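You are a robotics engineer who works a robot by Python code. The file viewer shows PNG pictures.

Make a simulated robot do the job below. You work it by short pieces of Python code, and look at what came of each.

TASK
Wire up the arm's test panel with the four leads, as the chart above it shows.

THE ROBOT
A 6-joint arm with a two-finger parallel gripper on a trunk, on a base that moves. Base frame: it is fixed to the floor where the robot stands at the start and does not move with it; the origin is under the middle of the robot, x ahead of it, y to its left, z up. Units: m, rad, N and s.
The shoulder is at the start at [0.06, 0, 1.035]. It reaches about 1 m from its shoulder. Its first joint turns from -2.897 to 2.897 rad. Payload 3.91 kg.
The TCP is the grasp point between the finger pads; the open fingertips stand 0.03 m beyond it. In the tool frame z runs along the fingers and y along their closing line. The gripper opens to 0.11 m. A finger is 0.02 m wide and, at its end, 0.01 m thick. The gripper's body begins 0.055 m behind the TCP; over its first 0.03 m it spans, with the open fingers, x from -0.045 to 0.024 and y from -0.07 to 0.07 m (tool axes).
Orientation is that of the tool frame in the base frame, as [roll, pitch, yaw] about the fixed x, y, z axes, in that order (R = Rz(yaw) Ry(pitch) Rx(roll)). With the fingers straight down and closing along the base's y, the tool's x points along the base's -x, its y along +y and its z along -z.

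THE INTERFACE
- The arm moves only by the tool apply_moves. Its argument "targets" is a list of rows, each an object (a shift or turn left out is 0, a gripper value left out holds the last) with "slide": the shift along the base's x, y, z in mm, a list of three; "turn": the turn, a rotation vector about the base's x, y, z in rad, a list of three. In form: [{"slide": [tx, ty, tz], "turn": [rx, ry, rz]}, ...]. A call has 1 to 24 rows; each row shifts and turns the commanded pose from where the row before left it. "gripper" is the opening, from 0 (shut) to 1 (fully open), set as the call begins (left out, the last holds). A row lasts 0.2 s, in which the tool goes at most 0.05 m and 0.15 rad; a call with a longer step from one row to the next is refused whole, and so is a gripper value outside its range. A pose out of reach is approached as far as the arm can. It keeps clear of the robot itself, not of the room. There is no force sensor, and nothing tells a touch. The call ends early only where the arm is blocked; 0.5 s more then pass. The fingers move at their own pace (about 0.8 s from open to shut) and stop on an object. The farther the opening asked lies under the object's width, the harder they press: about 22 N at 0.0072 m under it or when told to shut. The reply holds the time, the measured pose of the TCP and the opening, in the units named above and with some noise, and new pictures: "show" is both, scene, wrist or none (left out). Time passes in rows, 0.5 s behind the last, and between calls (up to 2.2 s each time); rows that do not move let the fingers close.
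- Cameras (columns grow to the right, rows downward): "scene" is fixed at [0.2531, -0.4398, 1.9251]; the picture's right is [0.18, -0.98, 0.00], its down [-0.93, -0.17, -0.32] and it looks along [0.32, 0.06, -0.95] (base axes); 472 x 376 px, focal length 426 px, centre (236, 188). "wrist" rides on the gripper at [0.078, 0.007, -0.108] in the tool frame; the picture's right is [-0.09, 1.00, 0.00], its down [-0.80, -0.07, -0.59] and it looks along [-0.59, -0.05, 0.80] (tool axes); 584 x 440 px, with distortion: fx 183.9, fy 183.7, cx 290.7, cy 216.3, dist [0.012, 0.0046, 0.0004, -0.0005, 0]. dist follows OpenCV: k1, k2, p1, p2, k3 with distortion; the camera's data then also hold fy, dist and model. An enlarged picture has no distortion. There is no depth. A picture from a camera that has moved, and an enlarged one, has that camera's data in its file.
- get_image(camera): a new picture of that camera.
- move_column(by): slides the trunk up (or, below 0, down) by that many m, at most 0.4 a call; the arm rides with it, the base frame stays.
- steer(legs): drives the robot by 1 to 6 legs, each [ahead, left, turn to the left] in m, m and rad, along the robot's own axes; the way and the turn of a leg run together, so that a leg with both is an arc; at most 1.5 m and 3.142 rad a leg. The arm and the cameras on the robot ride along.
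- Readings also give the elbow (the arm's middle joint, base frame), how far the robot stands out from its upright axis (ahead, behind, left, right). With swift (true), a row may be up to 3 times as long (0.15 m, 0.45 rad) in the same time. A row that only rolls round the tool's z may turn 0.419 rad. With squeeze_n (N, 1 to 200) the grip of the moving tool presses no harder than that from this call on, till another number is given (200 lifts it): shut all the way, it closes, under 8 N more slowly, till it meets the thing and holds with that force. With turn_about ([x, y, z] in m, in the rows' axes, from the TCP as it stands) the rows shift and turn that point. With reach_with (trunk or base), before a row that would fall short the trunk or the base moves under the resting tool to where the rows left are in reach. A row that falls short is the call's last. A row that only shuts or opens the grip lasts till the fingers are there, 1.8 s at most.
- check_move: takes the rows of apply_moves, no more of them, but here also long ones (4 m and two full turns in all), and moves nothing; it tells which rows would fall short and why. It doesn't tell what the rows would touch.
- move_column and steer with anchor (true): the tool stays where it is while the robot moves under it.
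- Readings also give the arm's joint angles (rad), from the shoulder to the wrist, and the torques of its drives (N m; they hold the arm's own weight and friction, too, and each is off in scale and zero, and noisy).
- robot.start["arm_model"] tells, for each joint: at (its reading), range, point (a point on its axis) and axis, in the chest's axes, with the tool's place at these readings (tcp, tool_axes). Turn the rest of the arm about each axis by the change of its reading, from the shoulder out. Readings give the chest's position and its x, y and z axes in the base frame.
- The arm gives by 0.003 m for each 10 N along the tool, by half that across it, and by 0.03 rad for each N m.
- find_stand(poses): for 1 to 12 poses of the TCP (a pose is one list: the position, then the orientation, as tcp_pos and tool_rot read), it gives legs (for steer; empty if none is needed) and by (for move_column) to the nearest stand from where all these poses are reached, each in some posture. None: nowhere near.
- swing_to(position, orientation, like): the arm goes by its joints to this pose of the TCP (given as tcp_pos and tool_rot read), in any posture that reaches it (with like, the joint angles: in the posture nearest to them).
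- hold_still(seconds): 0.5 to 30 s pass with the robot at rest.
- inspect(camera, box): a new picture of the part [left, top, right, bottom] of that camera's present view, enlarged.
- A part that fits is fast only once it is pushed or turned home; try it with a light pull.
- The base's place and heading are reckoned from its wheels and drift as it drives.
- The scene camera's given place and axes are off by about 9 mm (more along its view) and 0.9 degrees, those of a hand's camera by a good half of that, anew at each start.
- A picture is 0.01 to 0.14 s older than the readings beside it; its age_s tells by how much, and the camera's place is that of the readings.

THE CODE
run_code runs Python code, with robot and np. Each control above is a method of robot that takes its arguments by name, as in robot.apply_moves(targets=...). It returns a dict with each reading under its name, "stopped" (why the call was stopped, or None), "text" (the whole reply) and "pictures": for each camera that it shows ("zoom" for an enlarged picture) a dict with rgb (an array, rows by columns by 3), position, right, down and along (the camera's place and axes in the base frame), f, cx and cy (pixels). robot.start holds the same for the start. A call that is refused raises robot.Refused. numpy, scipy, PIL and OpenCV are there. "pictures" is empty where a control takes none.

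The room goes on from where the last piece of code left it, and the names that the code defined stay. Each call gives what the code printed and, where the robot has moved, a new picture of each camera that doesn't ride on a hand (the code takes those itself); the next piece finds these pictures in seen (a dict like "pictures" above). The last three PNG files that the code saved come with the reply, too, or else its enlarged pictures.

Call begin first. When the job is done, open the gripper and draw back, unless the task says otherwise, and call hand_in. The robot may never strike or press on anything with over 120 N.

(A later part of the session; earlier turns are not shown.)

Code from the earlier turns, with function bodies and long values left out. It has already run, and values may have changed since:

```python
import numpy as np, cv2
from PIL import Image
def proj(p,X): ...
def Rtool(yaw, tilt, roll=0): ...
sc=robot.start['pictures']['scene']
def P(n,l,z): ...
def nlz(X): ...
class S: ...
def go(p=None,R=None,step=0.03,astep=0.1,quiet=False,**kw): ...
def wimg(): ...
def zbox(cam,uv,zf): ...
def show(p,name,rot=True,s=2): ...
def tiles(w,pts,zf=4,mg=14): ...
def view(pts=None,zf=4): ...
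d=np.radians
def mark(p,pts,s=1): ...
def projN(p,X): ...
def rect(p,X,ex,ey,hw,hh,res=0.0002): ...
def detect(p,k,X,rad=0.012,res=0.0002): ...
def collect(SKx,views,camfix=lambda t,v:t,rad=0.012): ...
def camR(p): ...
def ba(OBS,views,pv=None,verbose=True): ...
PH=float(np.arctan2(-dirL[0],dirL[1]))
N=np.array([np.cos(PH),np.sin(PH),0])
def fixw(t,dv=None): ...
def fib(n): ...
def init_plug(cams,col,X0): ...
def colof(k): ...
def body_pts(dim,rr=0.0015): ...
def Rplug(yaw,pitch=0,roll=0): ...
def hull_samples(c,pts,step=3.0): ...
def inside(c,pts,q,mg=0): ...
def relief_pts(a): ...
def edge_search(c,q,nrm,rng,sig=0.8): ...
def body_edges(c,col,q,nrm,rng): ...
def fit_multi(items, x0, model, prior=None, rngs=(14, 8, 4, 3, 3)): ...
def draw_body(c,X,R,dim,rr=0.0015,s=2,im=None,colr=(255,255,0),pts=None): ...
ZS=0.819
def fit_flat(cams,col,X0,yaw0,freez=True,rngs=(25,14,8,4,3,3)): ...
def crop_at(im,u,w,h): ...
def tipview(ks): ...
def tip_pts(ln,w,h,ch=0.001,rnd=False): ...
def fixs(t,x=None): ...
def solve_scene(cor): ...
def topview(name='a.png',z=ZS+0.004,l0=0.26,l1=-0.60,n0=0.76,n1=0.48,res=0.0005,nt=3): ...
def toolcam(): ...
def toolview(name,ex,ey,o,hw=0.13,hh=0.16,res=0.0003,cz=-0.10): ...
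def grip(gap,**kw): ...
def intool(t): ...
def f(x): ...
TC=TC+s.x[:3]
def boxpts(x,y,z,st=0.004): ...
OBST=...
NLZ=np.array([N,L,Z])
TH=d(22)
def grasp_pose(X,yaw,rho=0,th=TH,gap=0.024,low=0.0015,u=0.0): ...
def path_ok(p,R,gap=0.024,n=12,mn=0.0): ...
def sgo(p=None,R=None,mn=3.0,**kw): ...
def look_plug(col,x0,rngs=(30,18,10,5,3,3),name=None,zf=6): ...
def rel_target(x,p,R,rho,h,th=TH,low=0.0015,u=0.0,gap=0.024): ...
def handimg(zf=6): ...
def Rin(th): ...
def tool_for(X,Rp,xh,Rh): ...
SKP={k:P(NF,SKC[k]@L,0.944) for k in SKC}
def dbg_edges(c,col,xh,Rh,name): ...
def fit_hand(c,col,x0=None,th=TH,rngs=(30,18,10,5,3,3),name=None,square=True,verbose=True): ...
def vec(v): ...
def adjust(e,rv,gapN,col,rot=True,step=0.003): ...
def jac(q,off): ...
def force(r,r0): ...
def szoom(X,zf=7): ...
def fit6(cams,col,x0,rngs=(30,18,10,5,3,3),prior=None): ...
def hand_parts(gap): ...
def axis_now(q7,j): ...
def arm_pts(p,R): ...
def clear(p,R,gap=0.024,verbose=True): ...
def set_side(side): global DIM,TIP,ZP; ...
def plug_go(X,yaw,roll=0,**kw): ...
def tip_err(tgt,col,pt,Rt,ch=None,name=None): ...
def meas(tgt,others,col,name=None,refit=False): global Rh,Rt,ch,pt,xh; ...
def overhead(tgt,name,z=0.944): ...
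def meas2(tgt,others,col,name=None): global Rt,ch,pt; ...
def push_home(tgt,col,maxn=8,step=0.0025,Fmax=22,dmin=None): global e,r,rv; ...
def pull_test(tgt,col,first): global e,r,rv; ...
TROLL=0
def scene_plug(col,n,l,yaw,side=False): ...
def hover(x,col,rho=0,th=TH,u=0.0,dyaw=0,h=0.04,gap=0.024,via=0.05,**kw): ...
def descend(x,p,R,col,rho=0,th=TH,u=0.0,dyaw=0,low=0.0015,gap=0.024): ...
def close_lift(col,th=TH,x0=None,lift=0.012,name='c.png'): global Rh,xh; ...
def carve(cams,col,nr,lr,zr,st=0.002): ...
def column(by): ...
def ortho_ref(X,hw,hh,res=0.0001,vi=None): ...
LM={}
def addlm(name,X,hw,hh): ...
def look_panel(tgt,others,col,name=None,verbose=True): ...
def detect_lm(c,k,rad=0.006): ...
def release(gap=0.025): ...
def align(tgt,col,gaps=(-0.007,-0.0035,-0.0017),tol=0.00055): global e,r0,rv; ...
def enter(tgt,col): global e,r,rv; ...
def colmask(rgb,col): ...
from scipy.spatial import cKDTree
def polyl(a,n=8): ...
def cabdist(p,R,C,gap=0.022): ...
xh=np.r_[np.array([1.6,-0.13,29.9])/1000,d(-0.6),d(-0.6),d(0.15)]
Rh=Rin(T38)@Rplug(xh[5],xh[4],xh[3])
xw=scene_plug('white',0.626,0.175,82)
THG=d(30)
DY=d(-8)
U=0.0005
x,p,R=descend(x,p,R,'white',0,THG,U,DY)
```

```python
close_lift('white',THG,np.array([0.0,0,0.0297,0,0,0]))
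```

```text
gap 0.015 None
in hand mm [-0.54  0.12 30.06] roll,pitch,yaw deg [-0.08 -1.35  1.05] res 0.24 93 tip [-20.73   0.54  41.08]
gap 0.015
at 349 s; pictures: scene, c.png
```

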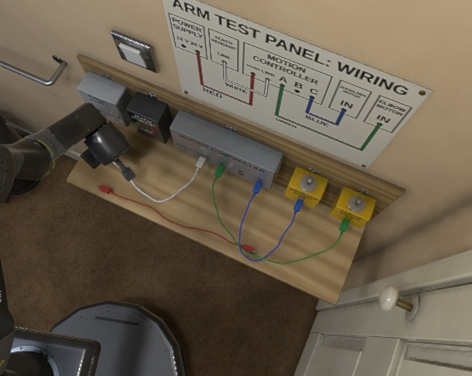

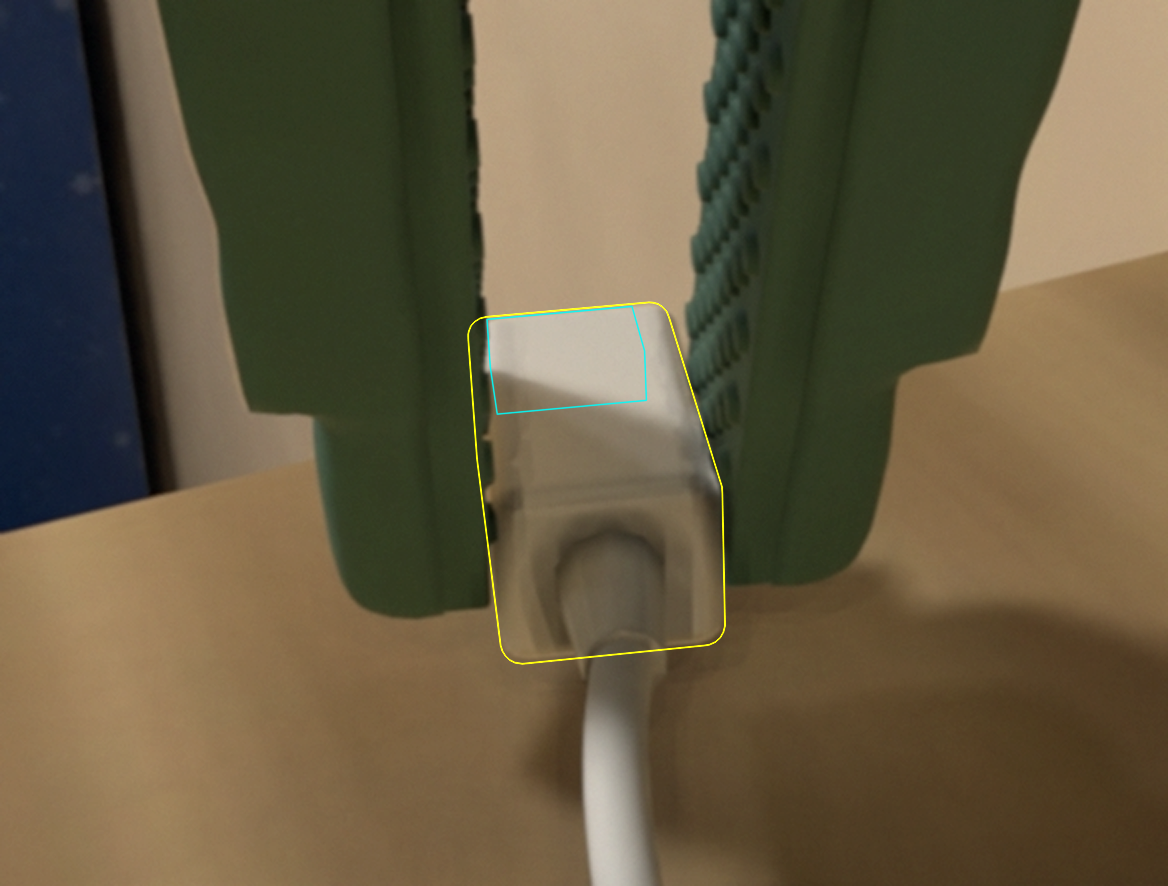

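```python
OBST['buttons']=([0.676,0.0,0.972],[0.69,0.063,0.992])
a,B=tool_for(SKP['TP']-0.014*N,Rplug(PH),xh,Rh); clear(a,B,0.016)
plug_go(P(0.595,0.16,0.875),PH+d(65),step=0.015)
plug_go(P(0.595,0.09,0.925),PH+d(30),step=0.015)
plug_go(P(0.61,0.04,0.944),PH,step=0.015)
plug_go(SKP['TP']-(0.014+0.009+0.02)*N,PH,step=0.01)
print(list(LM.keys()))
OT=['24','POWER','t24','tTP','tPOWER','tLINK']
pt,Rt,ch=look_panel('TP',OT,'white'); x_,R_=fit_hand(ch,'white',xh,th=THG,rngs=(10,5,3,3)); e,rv=tip_err('TP','white',pt,Rt,ch,'a.png')
```

```text
[(5.3, 'fing', 'boxes'), (8.9, 'fing', 'buttons'), (15.9, 'bump', 'boxes'), (36.7, 'rail', 'boxes')] [ 0.12  0.77  1.59 -0.29  0.3   0.43]
at [0.5882 0.1475 0.9034] err mm [-0.4075  0.9786  2.2832] rot mrad [ 5.1164 -3.094  -2.7141] gap 0.015 q [0.094, 0.859, 0.0, 1.485, 0.744, 0.613, -1.511]
at [0.5822 0.0846 0.9519] err mm [0.1656 1.9249 0.7832] rot mrad [ 6.825  -0.7638 -1.48  ] gap 0.0149 q [0.105, 0.696, 0.0, 1.662, 0.503, 0.344, -0.77]
at [0.5954 0.0422 0.9724] err mm [0.3232 2.0641 2.2832] rot mrad [ 0.3551  0.0364 -2.9544] gap 0.0149 q [0.094, 0.681, 0.0, 1.827, -0.613, 0.168, 0.787]
at [0.6274 0.0328 0.9718] err mm [1.2781 1.2006 1.6832] rot mrad [ 0.3551  0.0368 -0.9544] gap 0.0149 q [0.108, 0.723, 0.0, 1.698, -0.386, 0.241, 0.543]
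['t12', 't24', 'tA', 'tB', 'tC', 'tshoulder', 'telbow', 'tLINK', 'tPOWER', 'tTP', 'nelbow', 'mshoulder']
seen [('24', 6.2), ('POWER', 6.3), ('t24', 0.98), ('tPOWER', 0.98), ('tLINK', 0.97)] res [-0.1 -0.5  2.8 -0.7 -0.1  0.4 -0.8  0.1 -0.7  0.6] corr [-1.5  1.  -0.1] [-1.4 -0.1 -0.8]
in hand mm [ 0.14  0.01 28.93] roll,pitch,yaw deg [-0.72 -0.66 -0.07] res 0.12 96 tip [-19.91  -0.01  40.2 ]
tip-socket (N,L,z) mm [-21.48   0.61   0.82] roll,pitch,yaw mrad [-1.3 -3.7 -4.3]
at 354 s; pictures: scene, a.png
```

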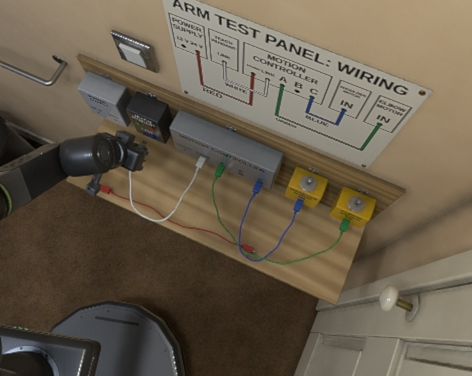

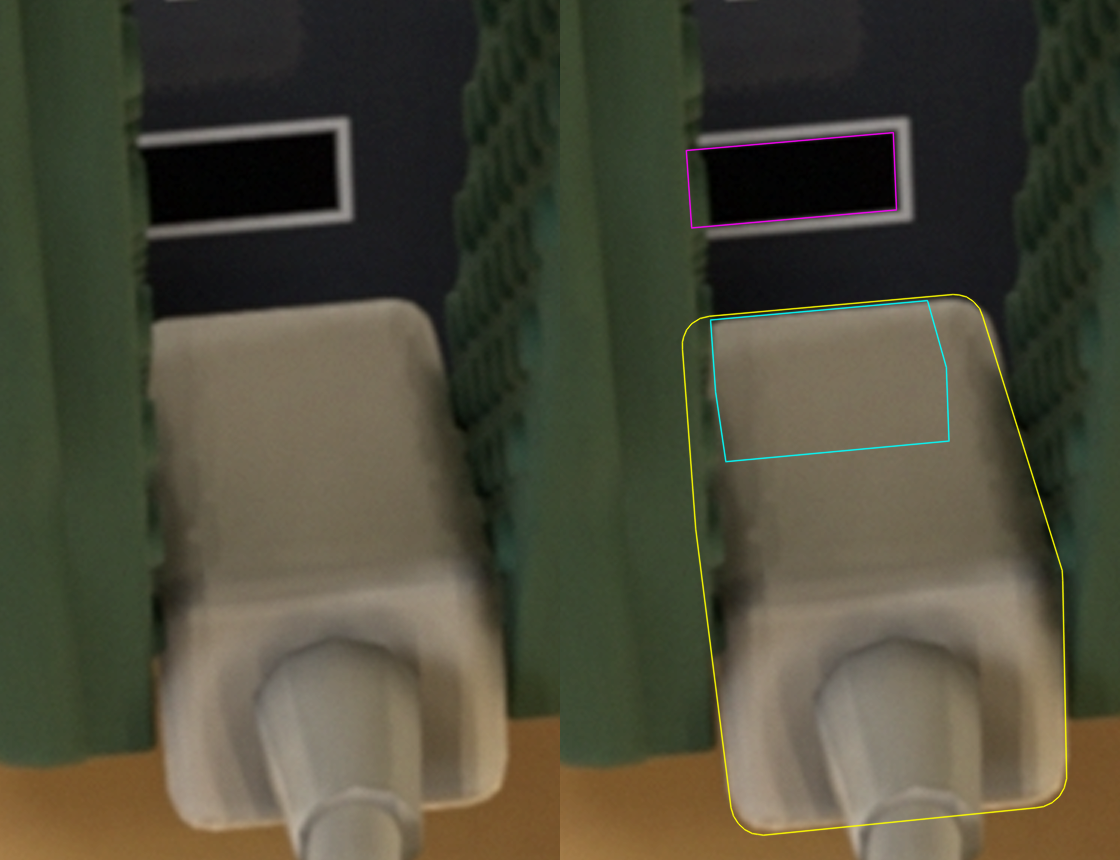

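```python
column(-0.06)
ray=x_[:3]-TC; ray/=np.linalg.norm(ray); print(TC,ray)
xh=x_.copy(); xh[:3]+=0.0016*ray; xh[3]=d(-0.4); xh[4]=d(-0.7); xh[5]=0.0; Rh=Rin(THG)@Rplug(xh[5],xh[4],xh[3]); print(xh[:3]*1000)
OT=['24','POWER','tPOWER','tLINK','t24','t12']
e,rv=meas2('TP',OT,'white','a.png')
print(align('TP','white',gaps=(-0.012,-0.006,-0.003)))
```

```text
None drift mm [0.0015 2.3966 1.8832] [0.0008, -0.0005, 1.0273] [0.103, 0.614, 0.0, 1.639, -0.237, 0.403, 0.391] 0.0149
[ 0.0795  0.0097 -0.1128] [-0.4876 -0.0596  0.871 ]
[-0.645  -0.0825 30.3238]
seen [('24', 6.2), ('POWER', 6.3), ('tPOWER', 0.98), ('tLINK', 0.97), ('t24', 0.98), ('t12', 0.99)] res [-0.1 -0.6  3.1 -0.5 -0.6  0.1 -0.9  0.6  0.2  0.1 -0.2  0.3] corr [-1.5 -0.  -0.4] [-2.4 -0.2 -3. ]
tip-socket (N,L,z) mm [-21.53  -0.24   1.32] roll,pitch,yaw mrad [ -7.1   8.9 -22.3]
moved [ 9.29 -0.79 -1.66] tq [-0.35, -20.62, 0.16, -3.26, -0.75, -0.6, 0.1] gap 0.0149
seen [('24', 6.4), ('POWER', 6.1), ('tPOWER', 0.98), ('tLINK', 0.97), ('t24', 0.98), ('t12', 0.99)] res [-0.3 -0.8  3.3 -0.7 -0.7  0.1 -0.7  0.5 -0.   0.2  0.   0.6] corr [-0.6  0.6 -0.1] [ 0.8 -0.2 -2.4]
tip-socket (N,L,z) mm [-11.23   0.11  -0.78] roll,pitch,yaw mrad [-0.5 -2.4  1.1]
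moved [ 5.23 -0.11  0.78] tq [-0.32, -19.89, 0.11, -3.63, -0.68, -0.44, 0.05] gap 0.0149
seen [('24', 6.4), ('POWER', 6.1), ('tPOWER', 0.98), ('tLINK', 0.97), ('t24', 0.98), ('t12', 0.99)] res [-0.3 -0.4  3.3 -0.8 -0.8  0.  -0.7  0.8  0.2  0.  -0.2  0.3] corr [-0.3  1.  -0.8] [-1.8 -0.3 -2.3]
tip-socket (N,L,z) mm [-6.83 -0.41  0.68] roll,pitch,yaw mrad [-0.4 -0.7  1.5]
moved [ 3.83  0.41 -0.68] tq [-0.61, -20.2, 0.1, -3.6, -0.69, -0.48, 0.06] gap 0.0149
seen [('24', 6.3), ('POWER', 6.1), ('tPOWER', 0.98), ('tLINK', 0.97), ('t24', 0.98), ('t12', 0.99)] res [-0.4 -0.7  3.  -0.8 -0.6  0.1 -0.7  0.6 -0.1  0.2  0.2  0.4] corr [-0.4  0.6  0.6] [-0.4 -0.6 -1.1]
tip-socket (N,L,z) mm [-2.88 -0.09  0.24] roll,pitch,yaw mrad [-0.5 -2.9  0.7]
True
at 359 s; pictures: scene, a.png
```

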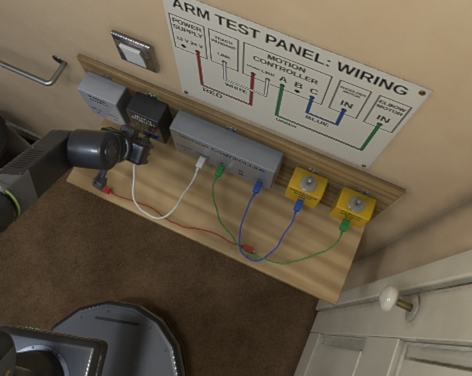

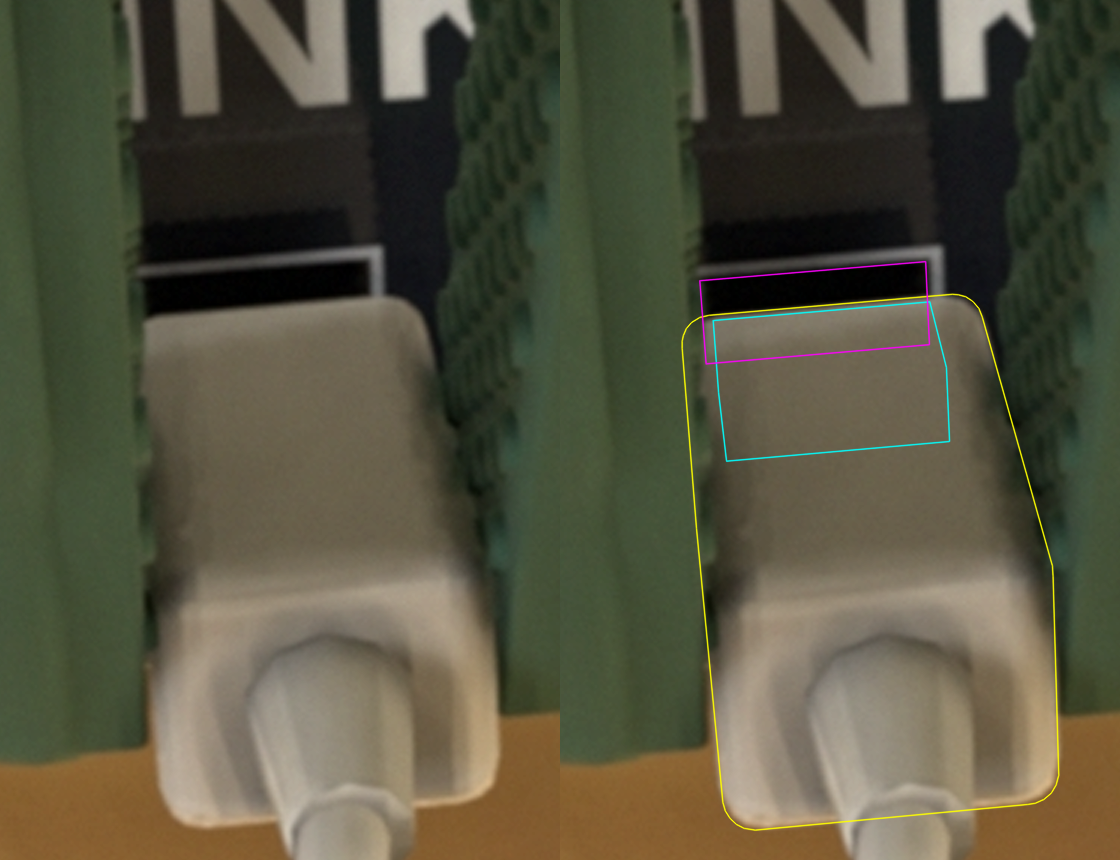

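```python
enter('TP','white')
```

```text
moved [ 4.38  0.06 -0.15] tq [-0.42, -18.87, 0.17, -3.69, -0.61, -0.54, 0.01] gap 0.0149
push force est (N,L,z) [ 2.1 -0.1 -2.4]
seen [('24', 6.3), ('POWER', 6.3), ('tPOWER', 0.98), ('tLINK', 0.96), ('t24', 0.98), ('t12', 0.99)] res [-0.5 -0.5  3.2 -0.4 -0.8  0.2 -0.6  0.5  0.1 -0.1  0.1  0.3] corr [-0.2  1.  -0.9] [-2.4 -0.5 -0. ]
tip-socket (N,L,z) mm [-0.05  0.04  0.68] roll,pitch,yaw mrad [-0.6 -2.2  1. ]
push force est (N,L,z) [ 5.5  0.1 -2.6]
seen [('24', 6.4), ('POWER', 6.3), ('tPOWER', 0.98), ('tLINK', 0.96), ('t24', 0.98), ('t12', 0.99)] res [-0.6 -0.6  3.3 -0.6 -0.8 -0.1 -0.6  0.7 -0.   0.1  0.3  0.4] corr [-1.   0.4 -0.4] [-0.2 -0.4 -0.8]
in hand mm [ 0.21  0.03 28.71] roll,pitch,yaw deg [-1.07 -0.83 -0.16] res 0.22 93 tip [-19.88  -0.04  39.92]
tip-socket (N,L,z) mm [1.85 0.1  0.73] roll,pitch,yaw mrad [-0.4  0.9  0.4]
at 361 s; pictures: scene, b.png
```

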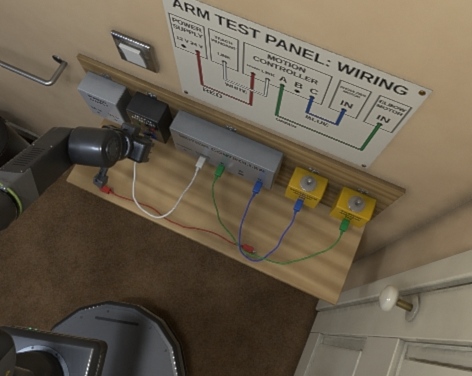

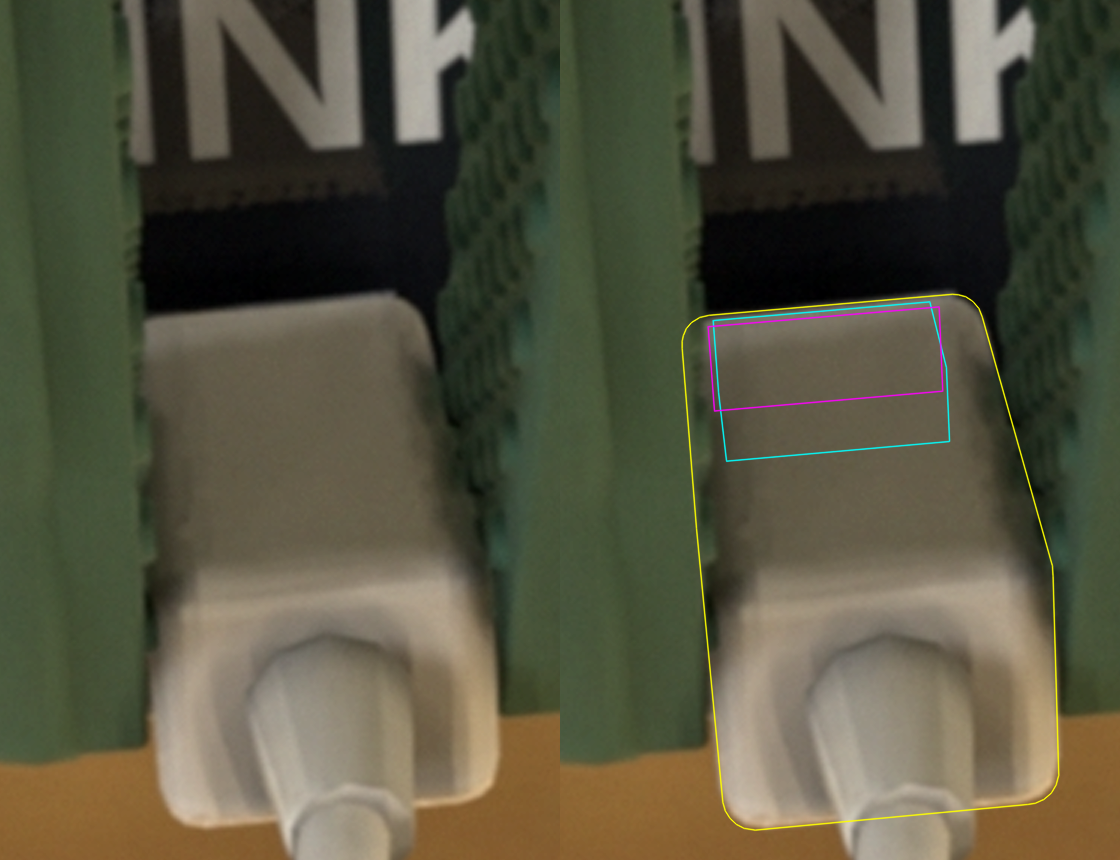

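```python
import io,contextlib
push_home('TP','white',maxn=3,step=0.002,Fmax=16,dmin=0.007)
```

```text
push force est (N,L,z) [ 9.   1.2 -3. ]
seen [('24', 6.3), ('POWER', 6.3), ('tPOWER', 0.98), ('tLINK', 0.96), ('t24', 0.98), ('t12', 0.99)] res [-0.6 -0.5  3.5 -0.4 -0.8  0.  -0.6  0.5 -0.   0.1  0.3  0.3] corr [-1.   0.1  0.3] [-0.6 -0.7 -0.5]
tip-socket (N,L,z) mm [2.84 0.1  0.71] roll,pitch,yaw mrad [-0.6  3.5 -0.2]
push force est (N,L,z) [11.2 -1.4 -3.4]
seen [('24', 6.3), ('POWER', 6.3), ('tPOWER', 0.98), ('tLINK', 0.96), ('t24', 0.98), ('t12', 0.99)] res [-0.5 -0.5  3.5 -0.6 -0.7 -0.1 -0.7  0.7  0.1  0.1  0.1  0.4] corr [-0.7  1.1 -1.3] [-0.4 -0.2 -1.7]
tip-socket (N,L,z) mm [3.45 0.11 0.72] roll,pitch,yaw mrad [-1.   5.6  0.1]
push force est (N,L,z) [10.1  0.2 -3.3]
seen [('24', 6.4), ('POWER', 6.3), ('tPOWER', 0.98), ('tLINK', 0.96), ('t24', 0.98), ('t12', 0.99)] res [-0.6 -0.6  3.7 -0.5 -0.8 -0.  -0.7  0.6 -0.1  0.1  0.3  0.4] corr [-0.9  0.3  0.7] [-0.1 -0.8 -0.9]
tip-socket (N,L,z) mm [6.32 0.1  0.71] roll,pitch,yaw mrad [-1.2  6.7 -0.2]
at 363 s; pictures: scene, a.png
```

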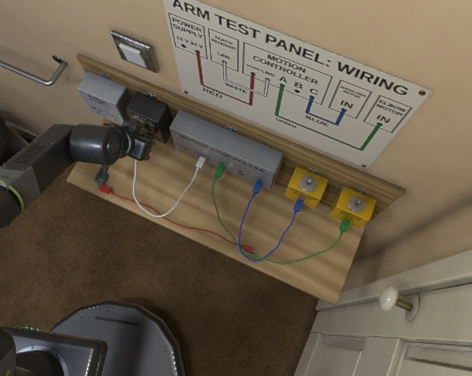

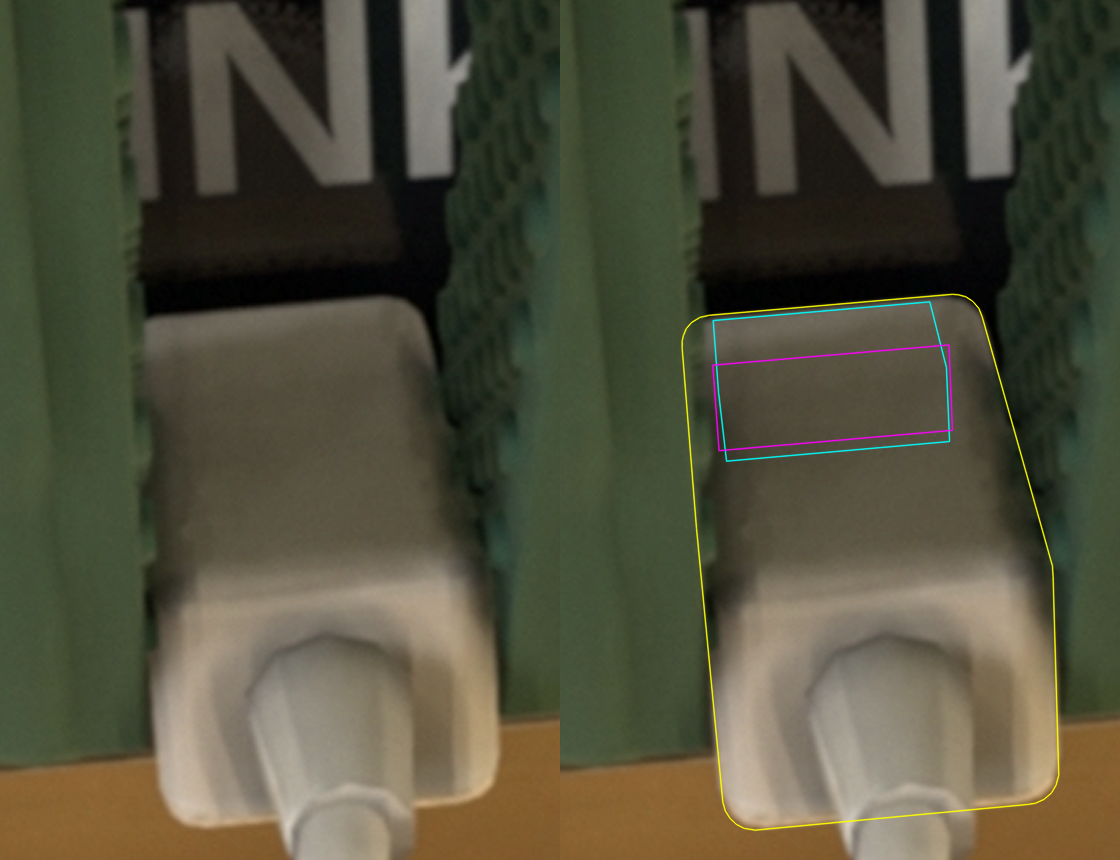

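```python
push_home('TP','white',maxn=4,step=0.002,Fmax=20,dmin=0.006)
```

```text
push force est (N,L,z) [ 9.6  0.1 -2.5]
seen [('24', 6.4), ('POWER', 6.2), ('tPOWER', 0.98), ('tLINK', 0.96), ('t24', 0.98), ('t12', 0.99)] res [-0.5 -0.7  3.5 -0.4 -1.  -0.  -0.5  0.5  0.   0.   0.2  0.6] corr [-0.6  0.3  0.2] [ 1.  -0.7 -1.1]
tip-socket (N,L,z) mm [7.98 0.02 0.71] roll,pitch,yaw mrad [-0.9  5.   0.9]
push force est (N,L,z) [15.5  0.9 -3.9]
seen [('24', 6.4), ('POWER', 6.4), ('tPOWER', 0.98), ('tLINK', 0.96), ('t24', 0.98), ('t12', 0.99)] res [-0.4 -0.6  3.5 -0.5 -0.9 -0.  -0.6  0.6 -0.   0.1  0.2  0.4] corr [-1.2  0.8  1. ] [-0.3 -0.7 -0.8]
tip-socket (N,L,z) mm [8.11 0.   0.7 ] roll,pitch,yaw mrad [-1.2  7.8  1.1]
home
at 364 s; pictures: scene, a.png
```

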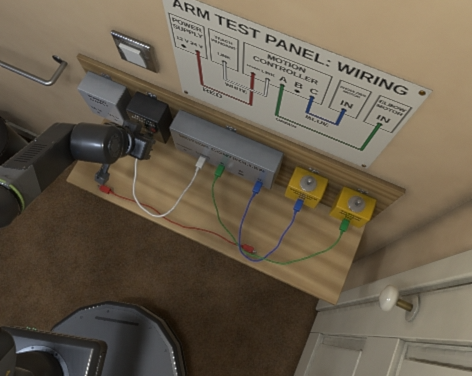

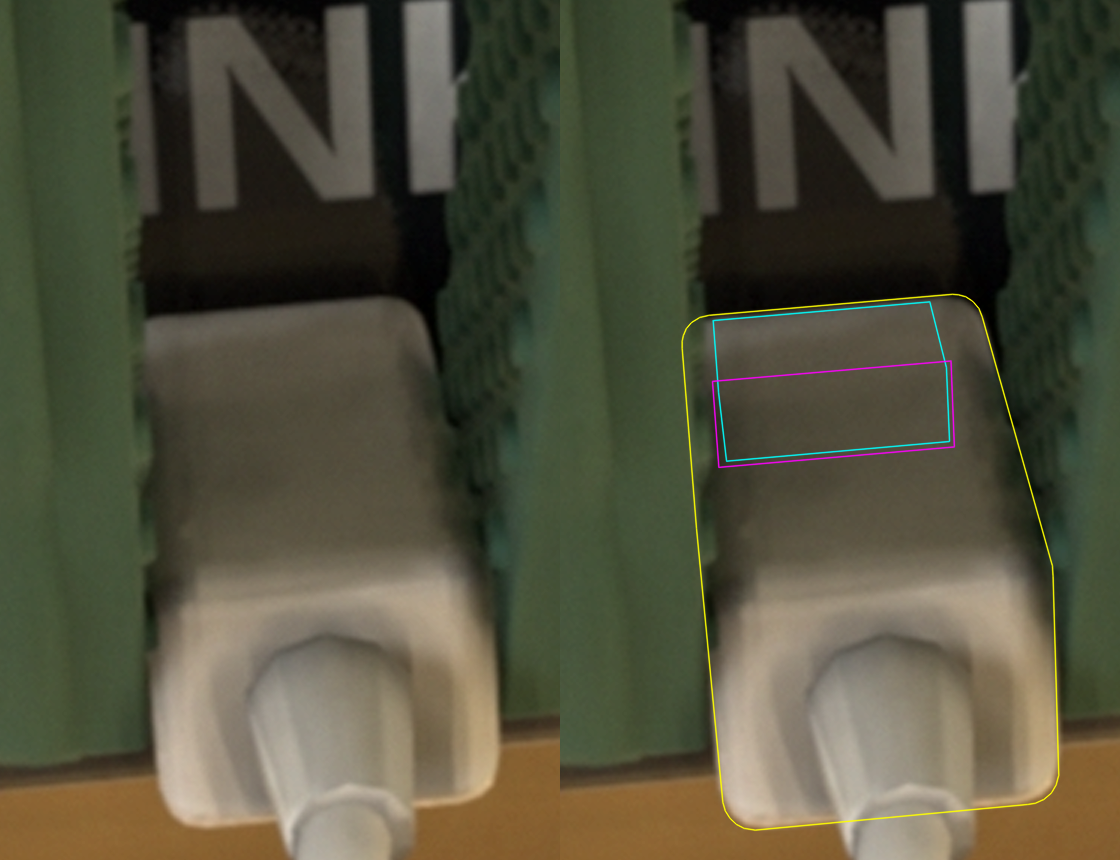

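```python
pull_test('TP','white',0.006)
```

```text
push force est (N,L,z) [ 2.6 -0.7 -0.6]
seen [('24', 6.5), ('POWER', 6.4), ('tPOWER', 0.98), ('tLINK', 0.96), ('t24', 0.98), ('t12', 0.99)] res [-0.5 -0.7  3.6 -0.5 -0.7  0.  -0.7  0.6 -0.   0.1  0.2  0.5] corr [-1.2 -0.1  0.5] [-1.1 -0.6 -1.6]
tip-socket (N,L,z) mm [8.13 0.01 0.74] roll,pitch,yaw mrad [-0.7 -1.3  0.3]
push force est (N,L,z) [ 0.1 -1.8 -0.1]
seen [('24', 6.4), ('POWER', 6.2), ('tPOWER', 0.98), ('tLINK', 0.96), ('t24', 0.98), ('t12', 0.99)] res [-0.4 -0.8  3.5 -0.6 -0.7  0.1 -0.8  0.7 -0.1  0.   0.1  0.6] corr [-1.2 -0.   0.5] [-1.4 -0.5 -2. ]
tip-socket (N,L,z) mm [8.14 0.   0.74] roll,pitch,yaw mrad [-0.6 -2.9  0.4]
push force est (N,L,z) [-4.4 -0.7  0.4]
seen [('24', 6.4), ('POWER', 6.2), ('tPOWER', 0.98), ('tLINK', 0.96), ('t24', 0.98), ('t12', 0.99)] res [-0.4 -0.6  3.2 -0.7 -0.9 -0.  -0.5  0.8 -0.   0.   0.1  0.5] corr [0.2 0.1 0.7] [-0.6 -0.7 -1.4]
tip-socket (N,L,z) mm [ 8.12 -0.01  0.76] roll,pitch,yaw mrad [-0.7 -6.3  0.1]
push force est (N,L,z) [ 2.3  0.2 -2.3]
seen [('24', 6.3), ('POWER', 6.3), ('tPOWER', 0.98), ('tLINK', 0.96), ('t24', 0.98), ('t12', 0.99)] res [-0.7 -0.5  3.8 -0.5 -0.8 -0.  -0.7  0.7  0.1 -0.1  0.2  0.5] corr [-0.8 -0.  -0.1] [-1.8 -0.8 -0.8]
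tip-socket (N,L,z) mm [ 8.06 -0.02  0.73] roll,pitch,yaw mrad [ 0.1 -3.3  1.8]
at 367 s; pictures: scene, 1123_zoom.png, 1124_zoom.png, 1125_zoom.png
```

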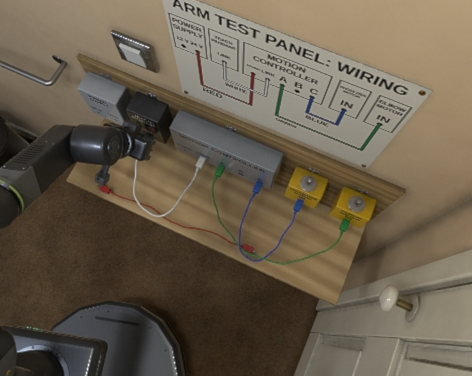

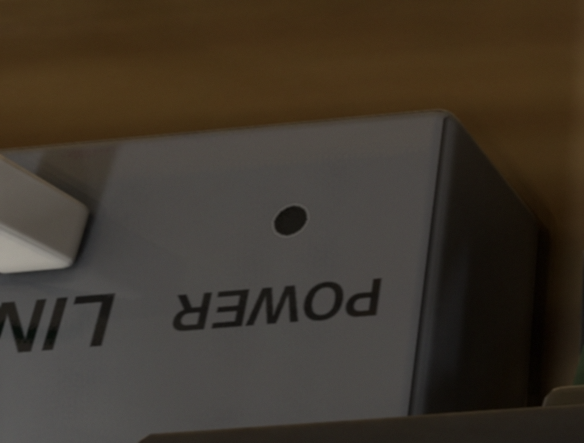

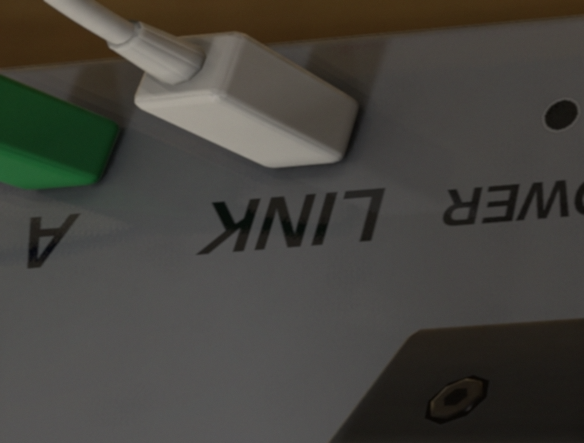

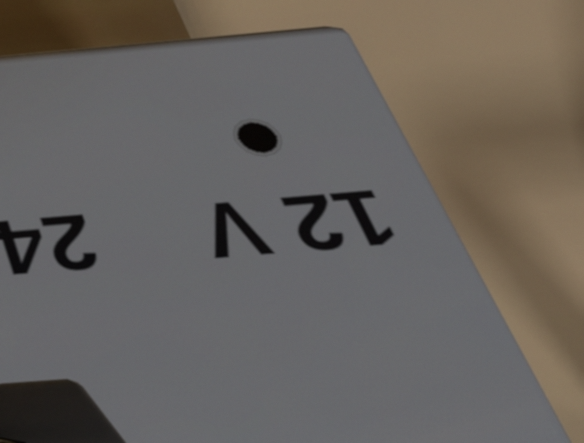

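```python
release()
OBST['plug_TP']=([0.64,0.0225,0.936],[0.69,0.0405,0.952])
sgo(P(0.50,0.10,1.07),Rtool(PH,TH),step=0.025)
column(0.055)
sgo(P(0.42,0.2,1.08),Rtool(PH,TH),step=0.025)
T=topview(); overhead('TP','b.png',z=0.951)
xl=scene_plug('red',0.533,0.110,90); xr=scene_plug('red',0.548,-0.302,-90)
```

```text
gap 0.0252 None
at [0.6054 0.0317 1.0428] err mm [ 1.8844 -1.6115  0.6741] rot mrad [-0.1494 -2.1682 -0.428 ] gap 0.0252 q [0.099, 0.461, 0.0, 1.621, -0.148, 0.557, 0.283]
at [0.4996 0.0988 1.0703] err mm [-0.446 -1.219  0.3  ] rot mrad [ 4.2433 -8.0318 -0.2604] gap 0.0252 q [-0.117, 0.258, 0.0, 1.778, -0.211, 0.75, 0.524]
None drift mm [ 1.7659 -0.5887 -0.1   ] [-0.0002, -0.0001, 1.078] [-0.113, 0.342, 0.0, 1.862, -0.257, 0.588, 0.581] 0.0252
at [0.418  0.1998 1.0831] err mm [-2.0494 -0.2152  3.1   ] rot mrad [0.3773 0.9726 1.1545] gap 0.0252 q [-0.475, 0.251, 0.0, 1.963, -0.417, 0.686, 1.047]
red [531.8472 107.8699 825.9999] yaw 89.8 res 0.13 72
red [ 546.2719 -303.8615  826.    ] yaw -87.7 res 0.41 66
at 375 s; pictures: scene, a.png, b.png
```

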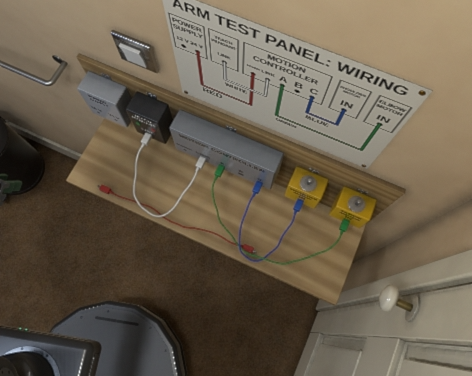

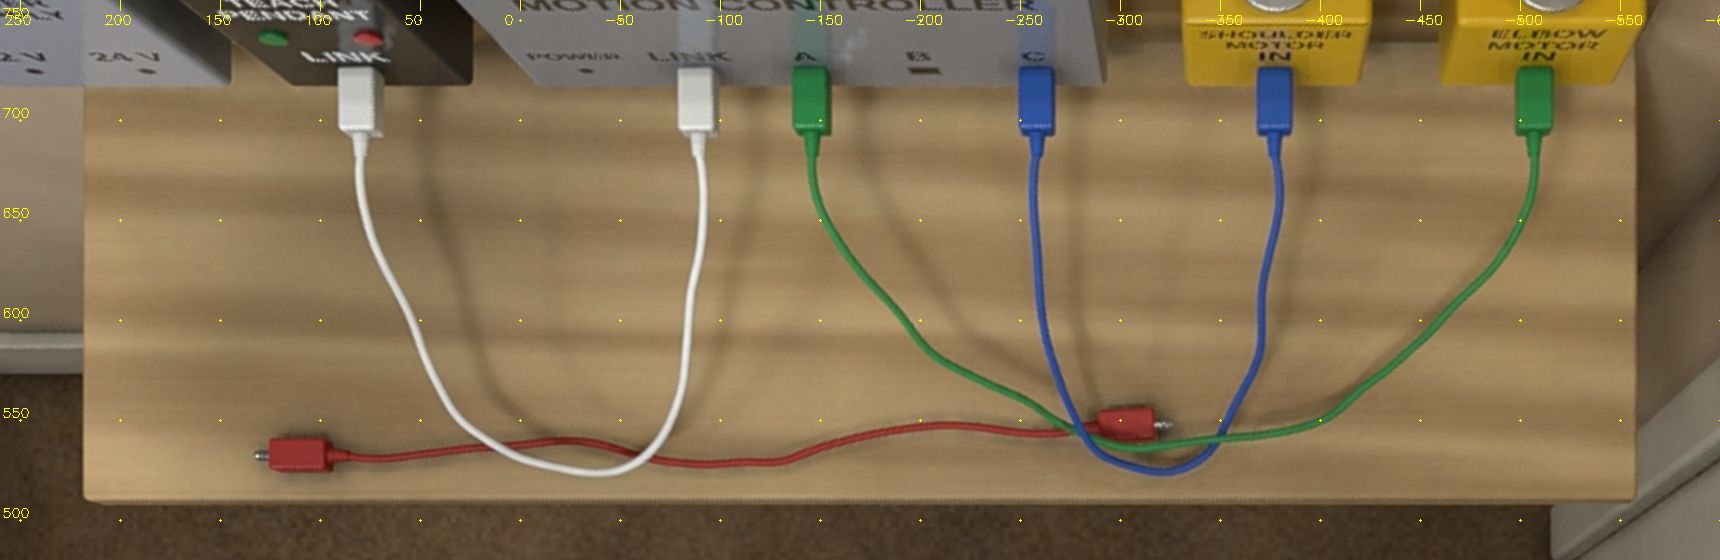

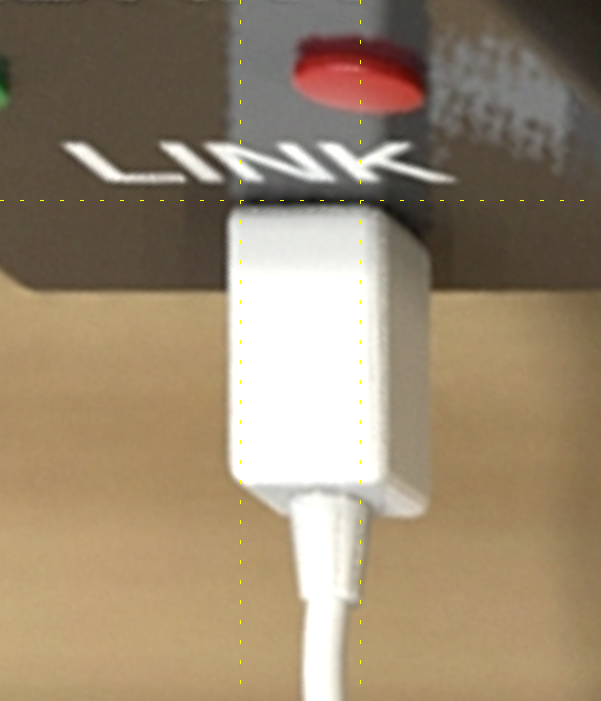

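```python
sgo(P(0.46,-0.14,0.97),Rtool(PH,d(22)),step=0.03)
p_,R_,w1=toolcam()
c1=fixw(zbox('wrist',proj(w1,P(0.58,-0.14,0.88)),1.5))
Image.fromarray(np.rot90(np.clip(c1['rgb']*1.4,0,255).astype(np.uint8),2)).resize((1168,880),Image.BICUBIC).save('a.png')
print(c1['f'],nlz(c1['position']))
```

```text
at [ 0.4573 -0.1397  0.9699] err mm [-2.7014  0.2704 -0.1   ] rot mrad [ 0.3788  1.9722 -0.8457] gap 0.0252 q [0.552, 0.518, 0.0, 1.909, 0.291, 0.358, -0.529]
280.2 [ 0.3407 -0.1319  1.0437]
at 378 s; pictures: scene, a.png
```

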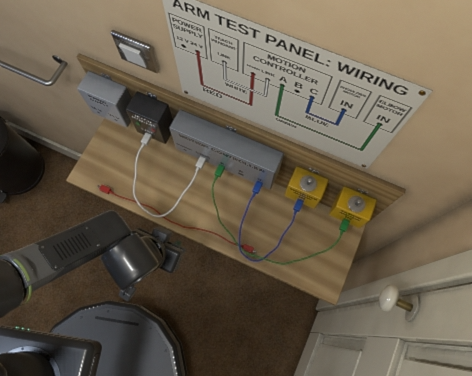

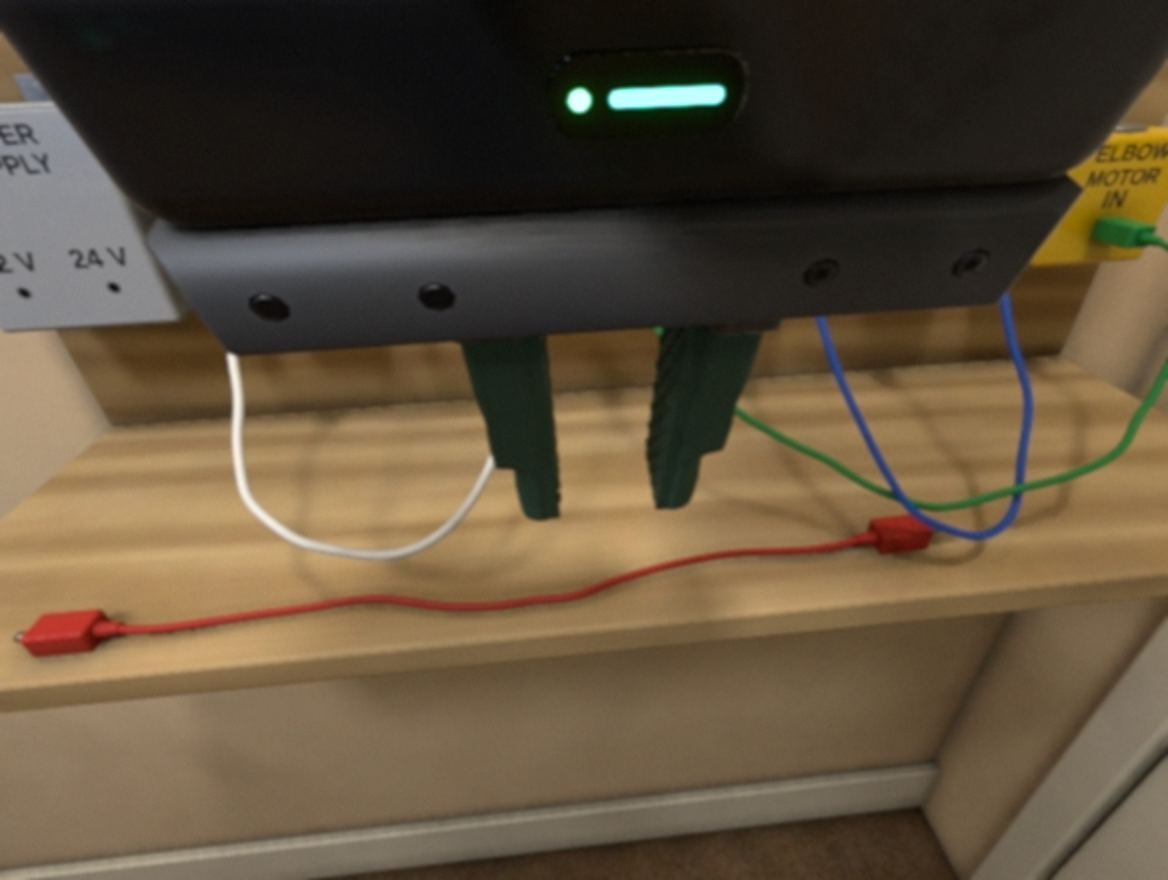

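```python
sgo(P(0.49,-0.14,1.07),Rtool(PH,d(25)),step=0.03)
p_,R_,w2=toolcam()
c2=fixw(zbox('wrist',proj(w2,P(0.58,-0.14,0.88)),1.5))
Image.fromarray(np.rot90(np.clip(c2['rgb']*1.4,0,255).astype(np.uint8),2)).resize((1168,880),Image.BICUBIC).save('a.png')
print(c2['f'],nlz(c2['position']), nlz(fixs(sc)['position']))
```

```text
at [ 0.4885 -0.1394  1.0702] err mm [-1.5066  0.633   0.2   ] rot mrad [-4.1768  7.3281  0.0764] gap 0.0252 q [0.531, 0.349, 0.0, 1.778, 0.18, 0.604, -0.38]
281.9 [ 0.3681 -0.1317  1.1385] [ 0.3592 -0.3514  1.9117]
at 380 s; pictures: scene, a.png
```

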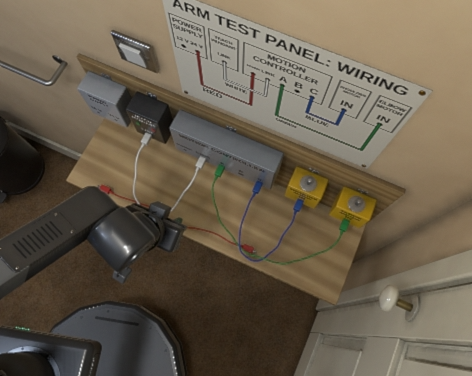

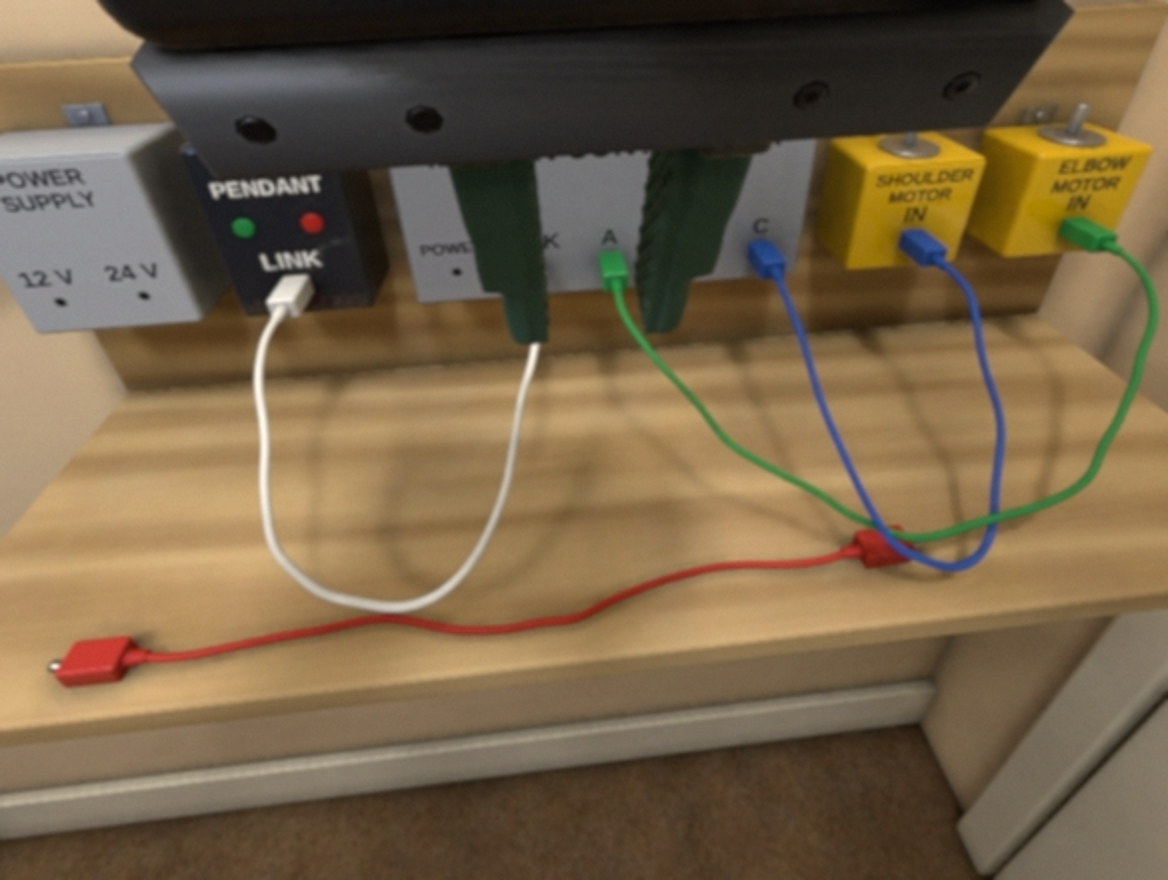

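```python
from scipy.interpolate import splprep,splev
def dens(pts,n=300):
    pts=np.array(pts,float); tck,u=splprep(pts.T,s=0,k=3); return np.array(splev(np.linspace(0,1,n),tck)).T
top={'white':[(360,155),(361,200),(374,250),(405,310),(428,370),(455,415),(500,450),(550,468),(600,473),(640,462),(670,425),(684,370),(690,300),(701,240),(702,190),(698,155)],
 'green':[(812,158),(818,205),(843,255),(885,305),(925,350),(975,380),(1030,405),(1080,432),(1140,448),(1220,438),(1290,430),(1335,414),(1400,360),(1450,312),(1500,260),(1530,200),(1534,158)],
 'blue':[(1036,158),(1034,220),(1040,290),(1052,360),(1078,425),(1110,460),(1160,472),(1200,460),(1235,412),(1258,360),(1263,290),(1278,220),(1275,158)]}
wr={'white':[(275,320),(260,360),(262,420),(264,480),(272,545),(305,585),(350,603),(395,608),(440,592),(478,552),(505,490),(520,410),(535,345),(545,310)],
 'green':[(617,295),(635,335),(680,385),(725,440),(770,465),(820,492),(865,520),(920,539),(990,522),(1050,502),(1092,475),(1112,430),(1138,380),(1155,320),(1142,272),(1120,252)],
 'blue':[(782,280),(800,325),(818,390),(845,460),(878,522),(915,555),(955,568),(985,550),(995,500),(1000,425),(982,360),(970,295),(945,263)]}
sp=fixs(sc)['position']; CAB={}
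for k in top:
    t=dens(top[k],40); W=dens(wr[k],600); W=np.c_[583.5-W[:,0]/2,439.5-W[:,1]/2]; tr=cKDTree(W); out=[]
    for i,(u_,v_) in enumerate(t):
        G=P(0.76-v_*0.0005,0.26-u_*0.0005,ZS+0.004); hs=np.arange(0.0,0.135,0.001)
        Xs=G+(sp-G)*((ZS+hs-G[2])/(sp[2]-G[2]))[:,None]; dd,ii=tr.query(projN(c2,Xs))
        j=np.argmin(dd+np.abs(ii/600-i/39)*25); out.append(Xs[j])
    CAB[k]=np.array(out); print(k); print(np.round((CAB[k]@NLZ.T-[0,0,ZS])*1000).astype(int)[::2].T)
```

```text
white
[[ 648  631  618  605  591  575  553  538  528  520  517  517  524  539  563  568  590  613  629  643]
 [  34   35   40   38   35   32   17    7   -5  -22  -40  -60  -79  -92  -91 -109 -107 -106 -112 -115]
 [ 121  116   94   79   63   54   73   70   61   57   53   53   60   65   41  108   93   76   89  105]]
green
[[ 647  625  606  591  576  563  554  546  536  531  533  536  538  548  558  569  582  598  615  635]
 [-168 -171 -180 -193 -206 -223 -243 -264 -285 -309 -334 -358 -383 -407 -425 -440 -455 -471 -484 -490]
 [ 120  117  110  100   85   74   65   54   42   35   34   37   44   35   62   88  103  107  113  121]]
blue
[[ 646  629  614  600  586  571  556  543  530  522  521  525  538  552  566  580  595  609  623  638]
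 [-268 -267 -267 -268 -269 -271 -274 -280 -290 -304 -323 -340 -352 -361 -368 -369 -370 -373 -377 -377]
 [ 123  124  117  107   94   82   70   55   43   33   24   36   40   52   67   80   93  106  115  122]]
at 380 s; pictures: none, as the robot has not moved
```

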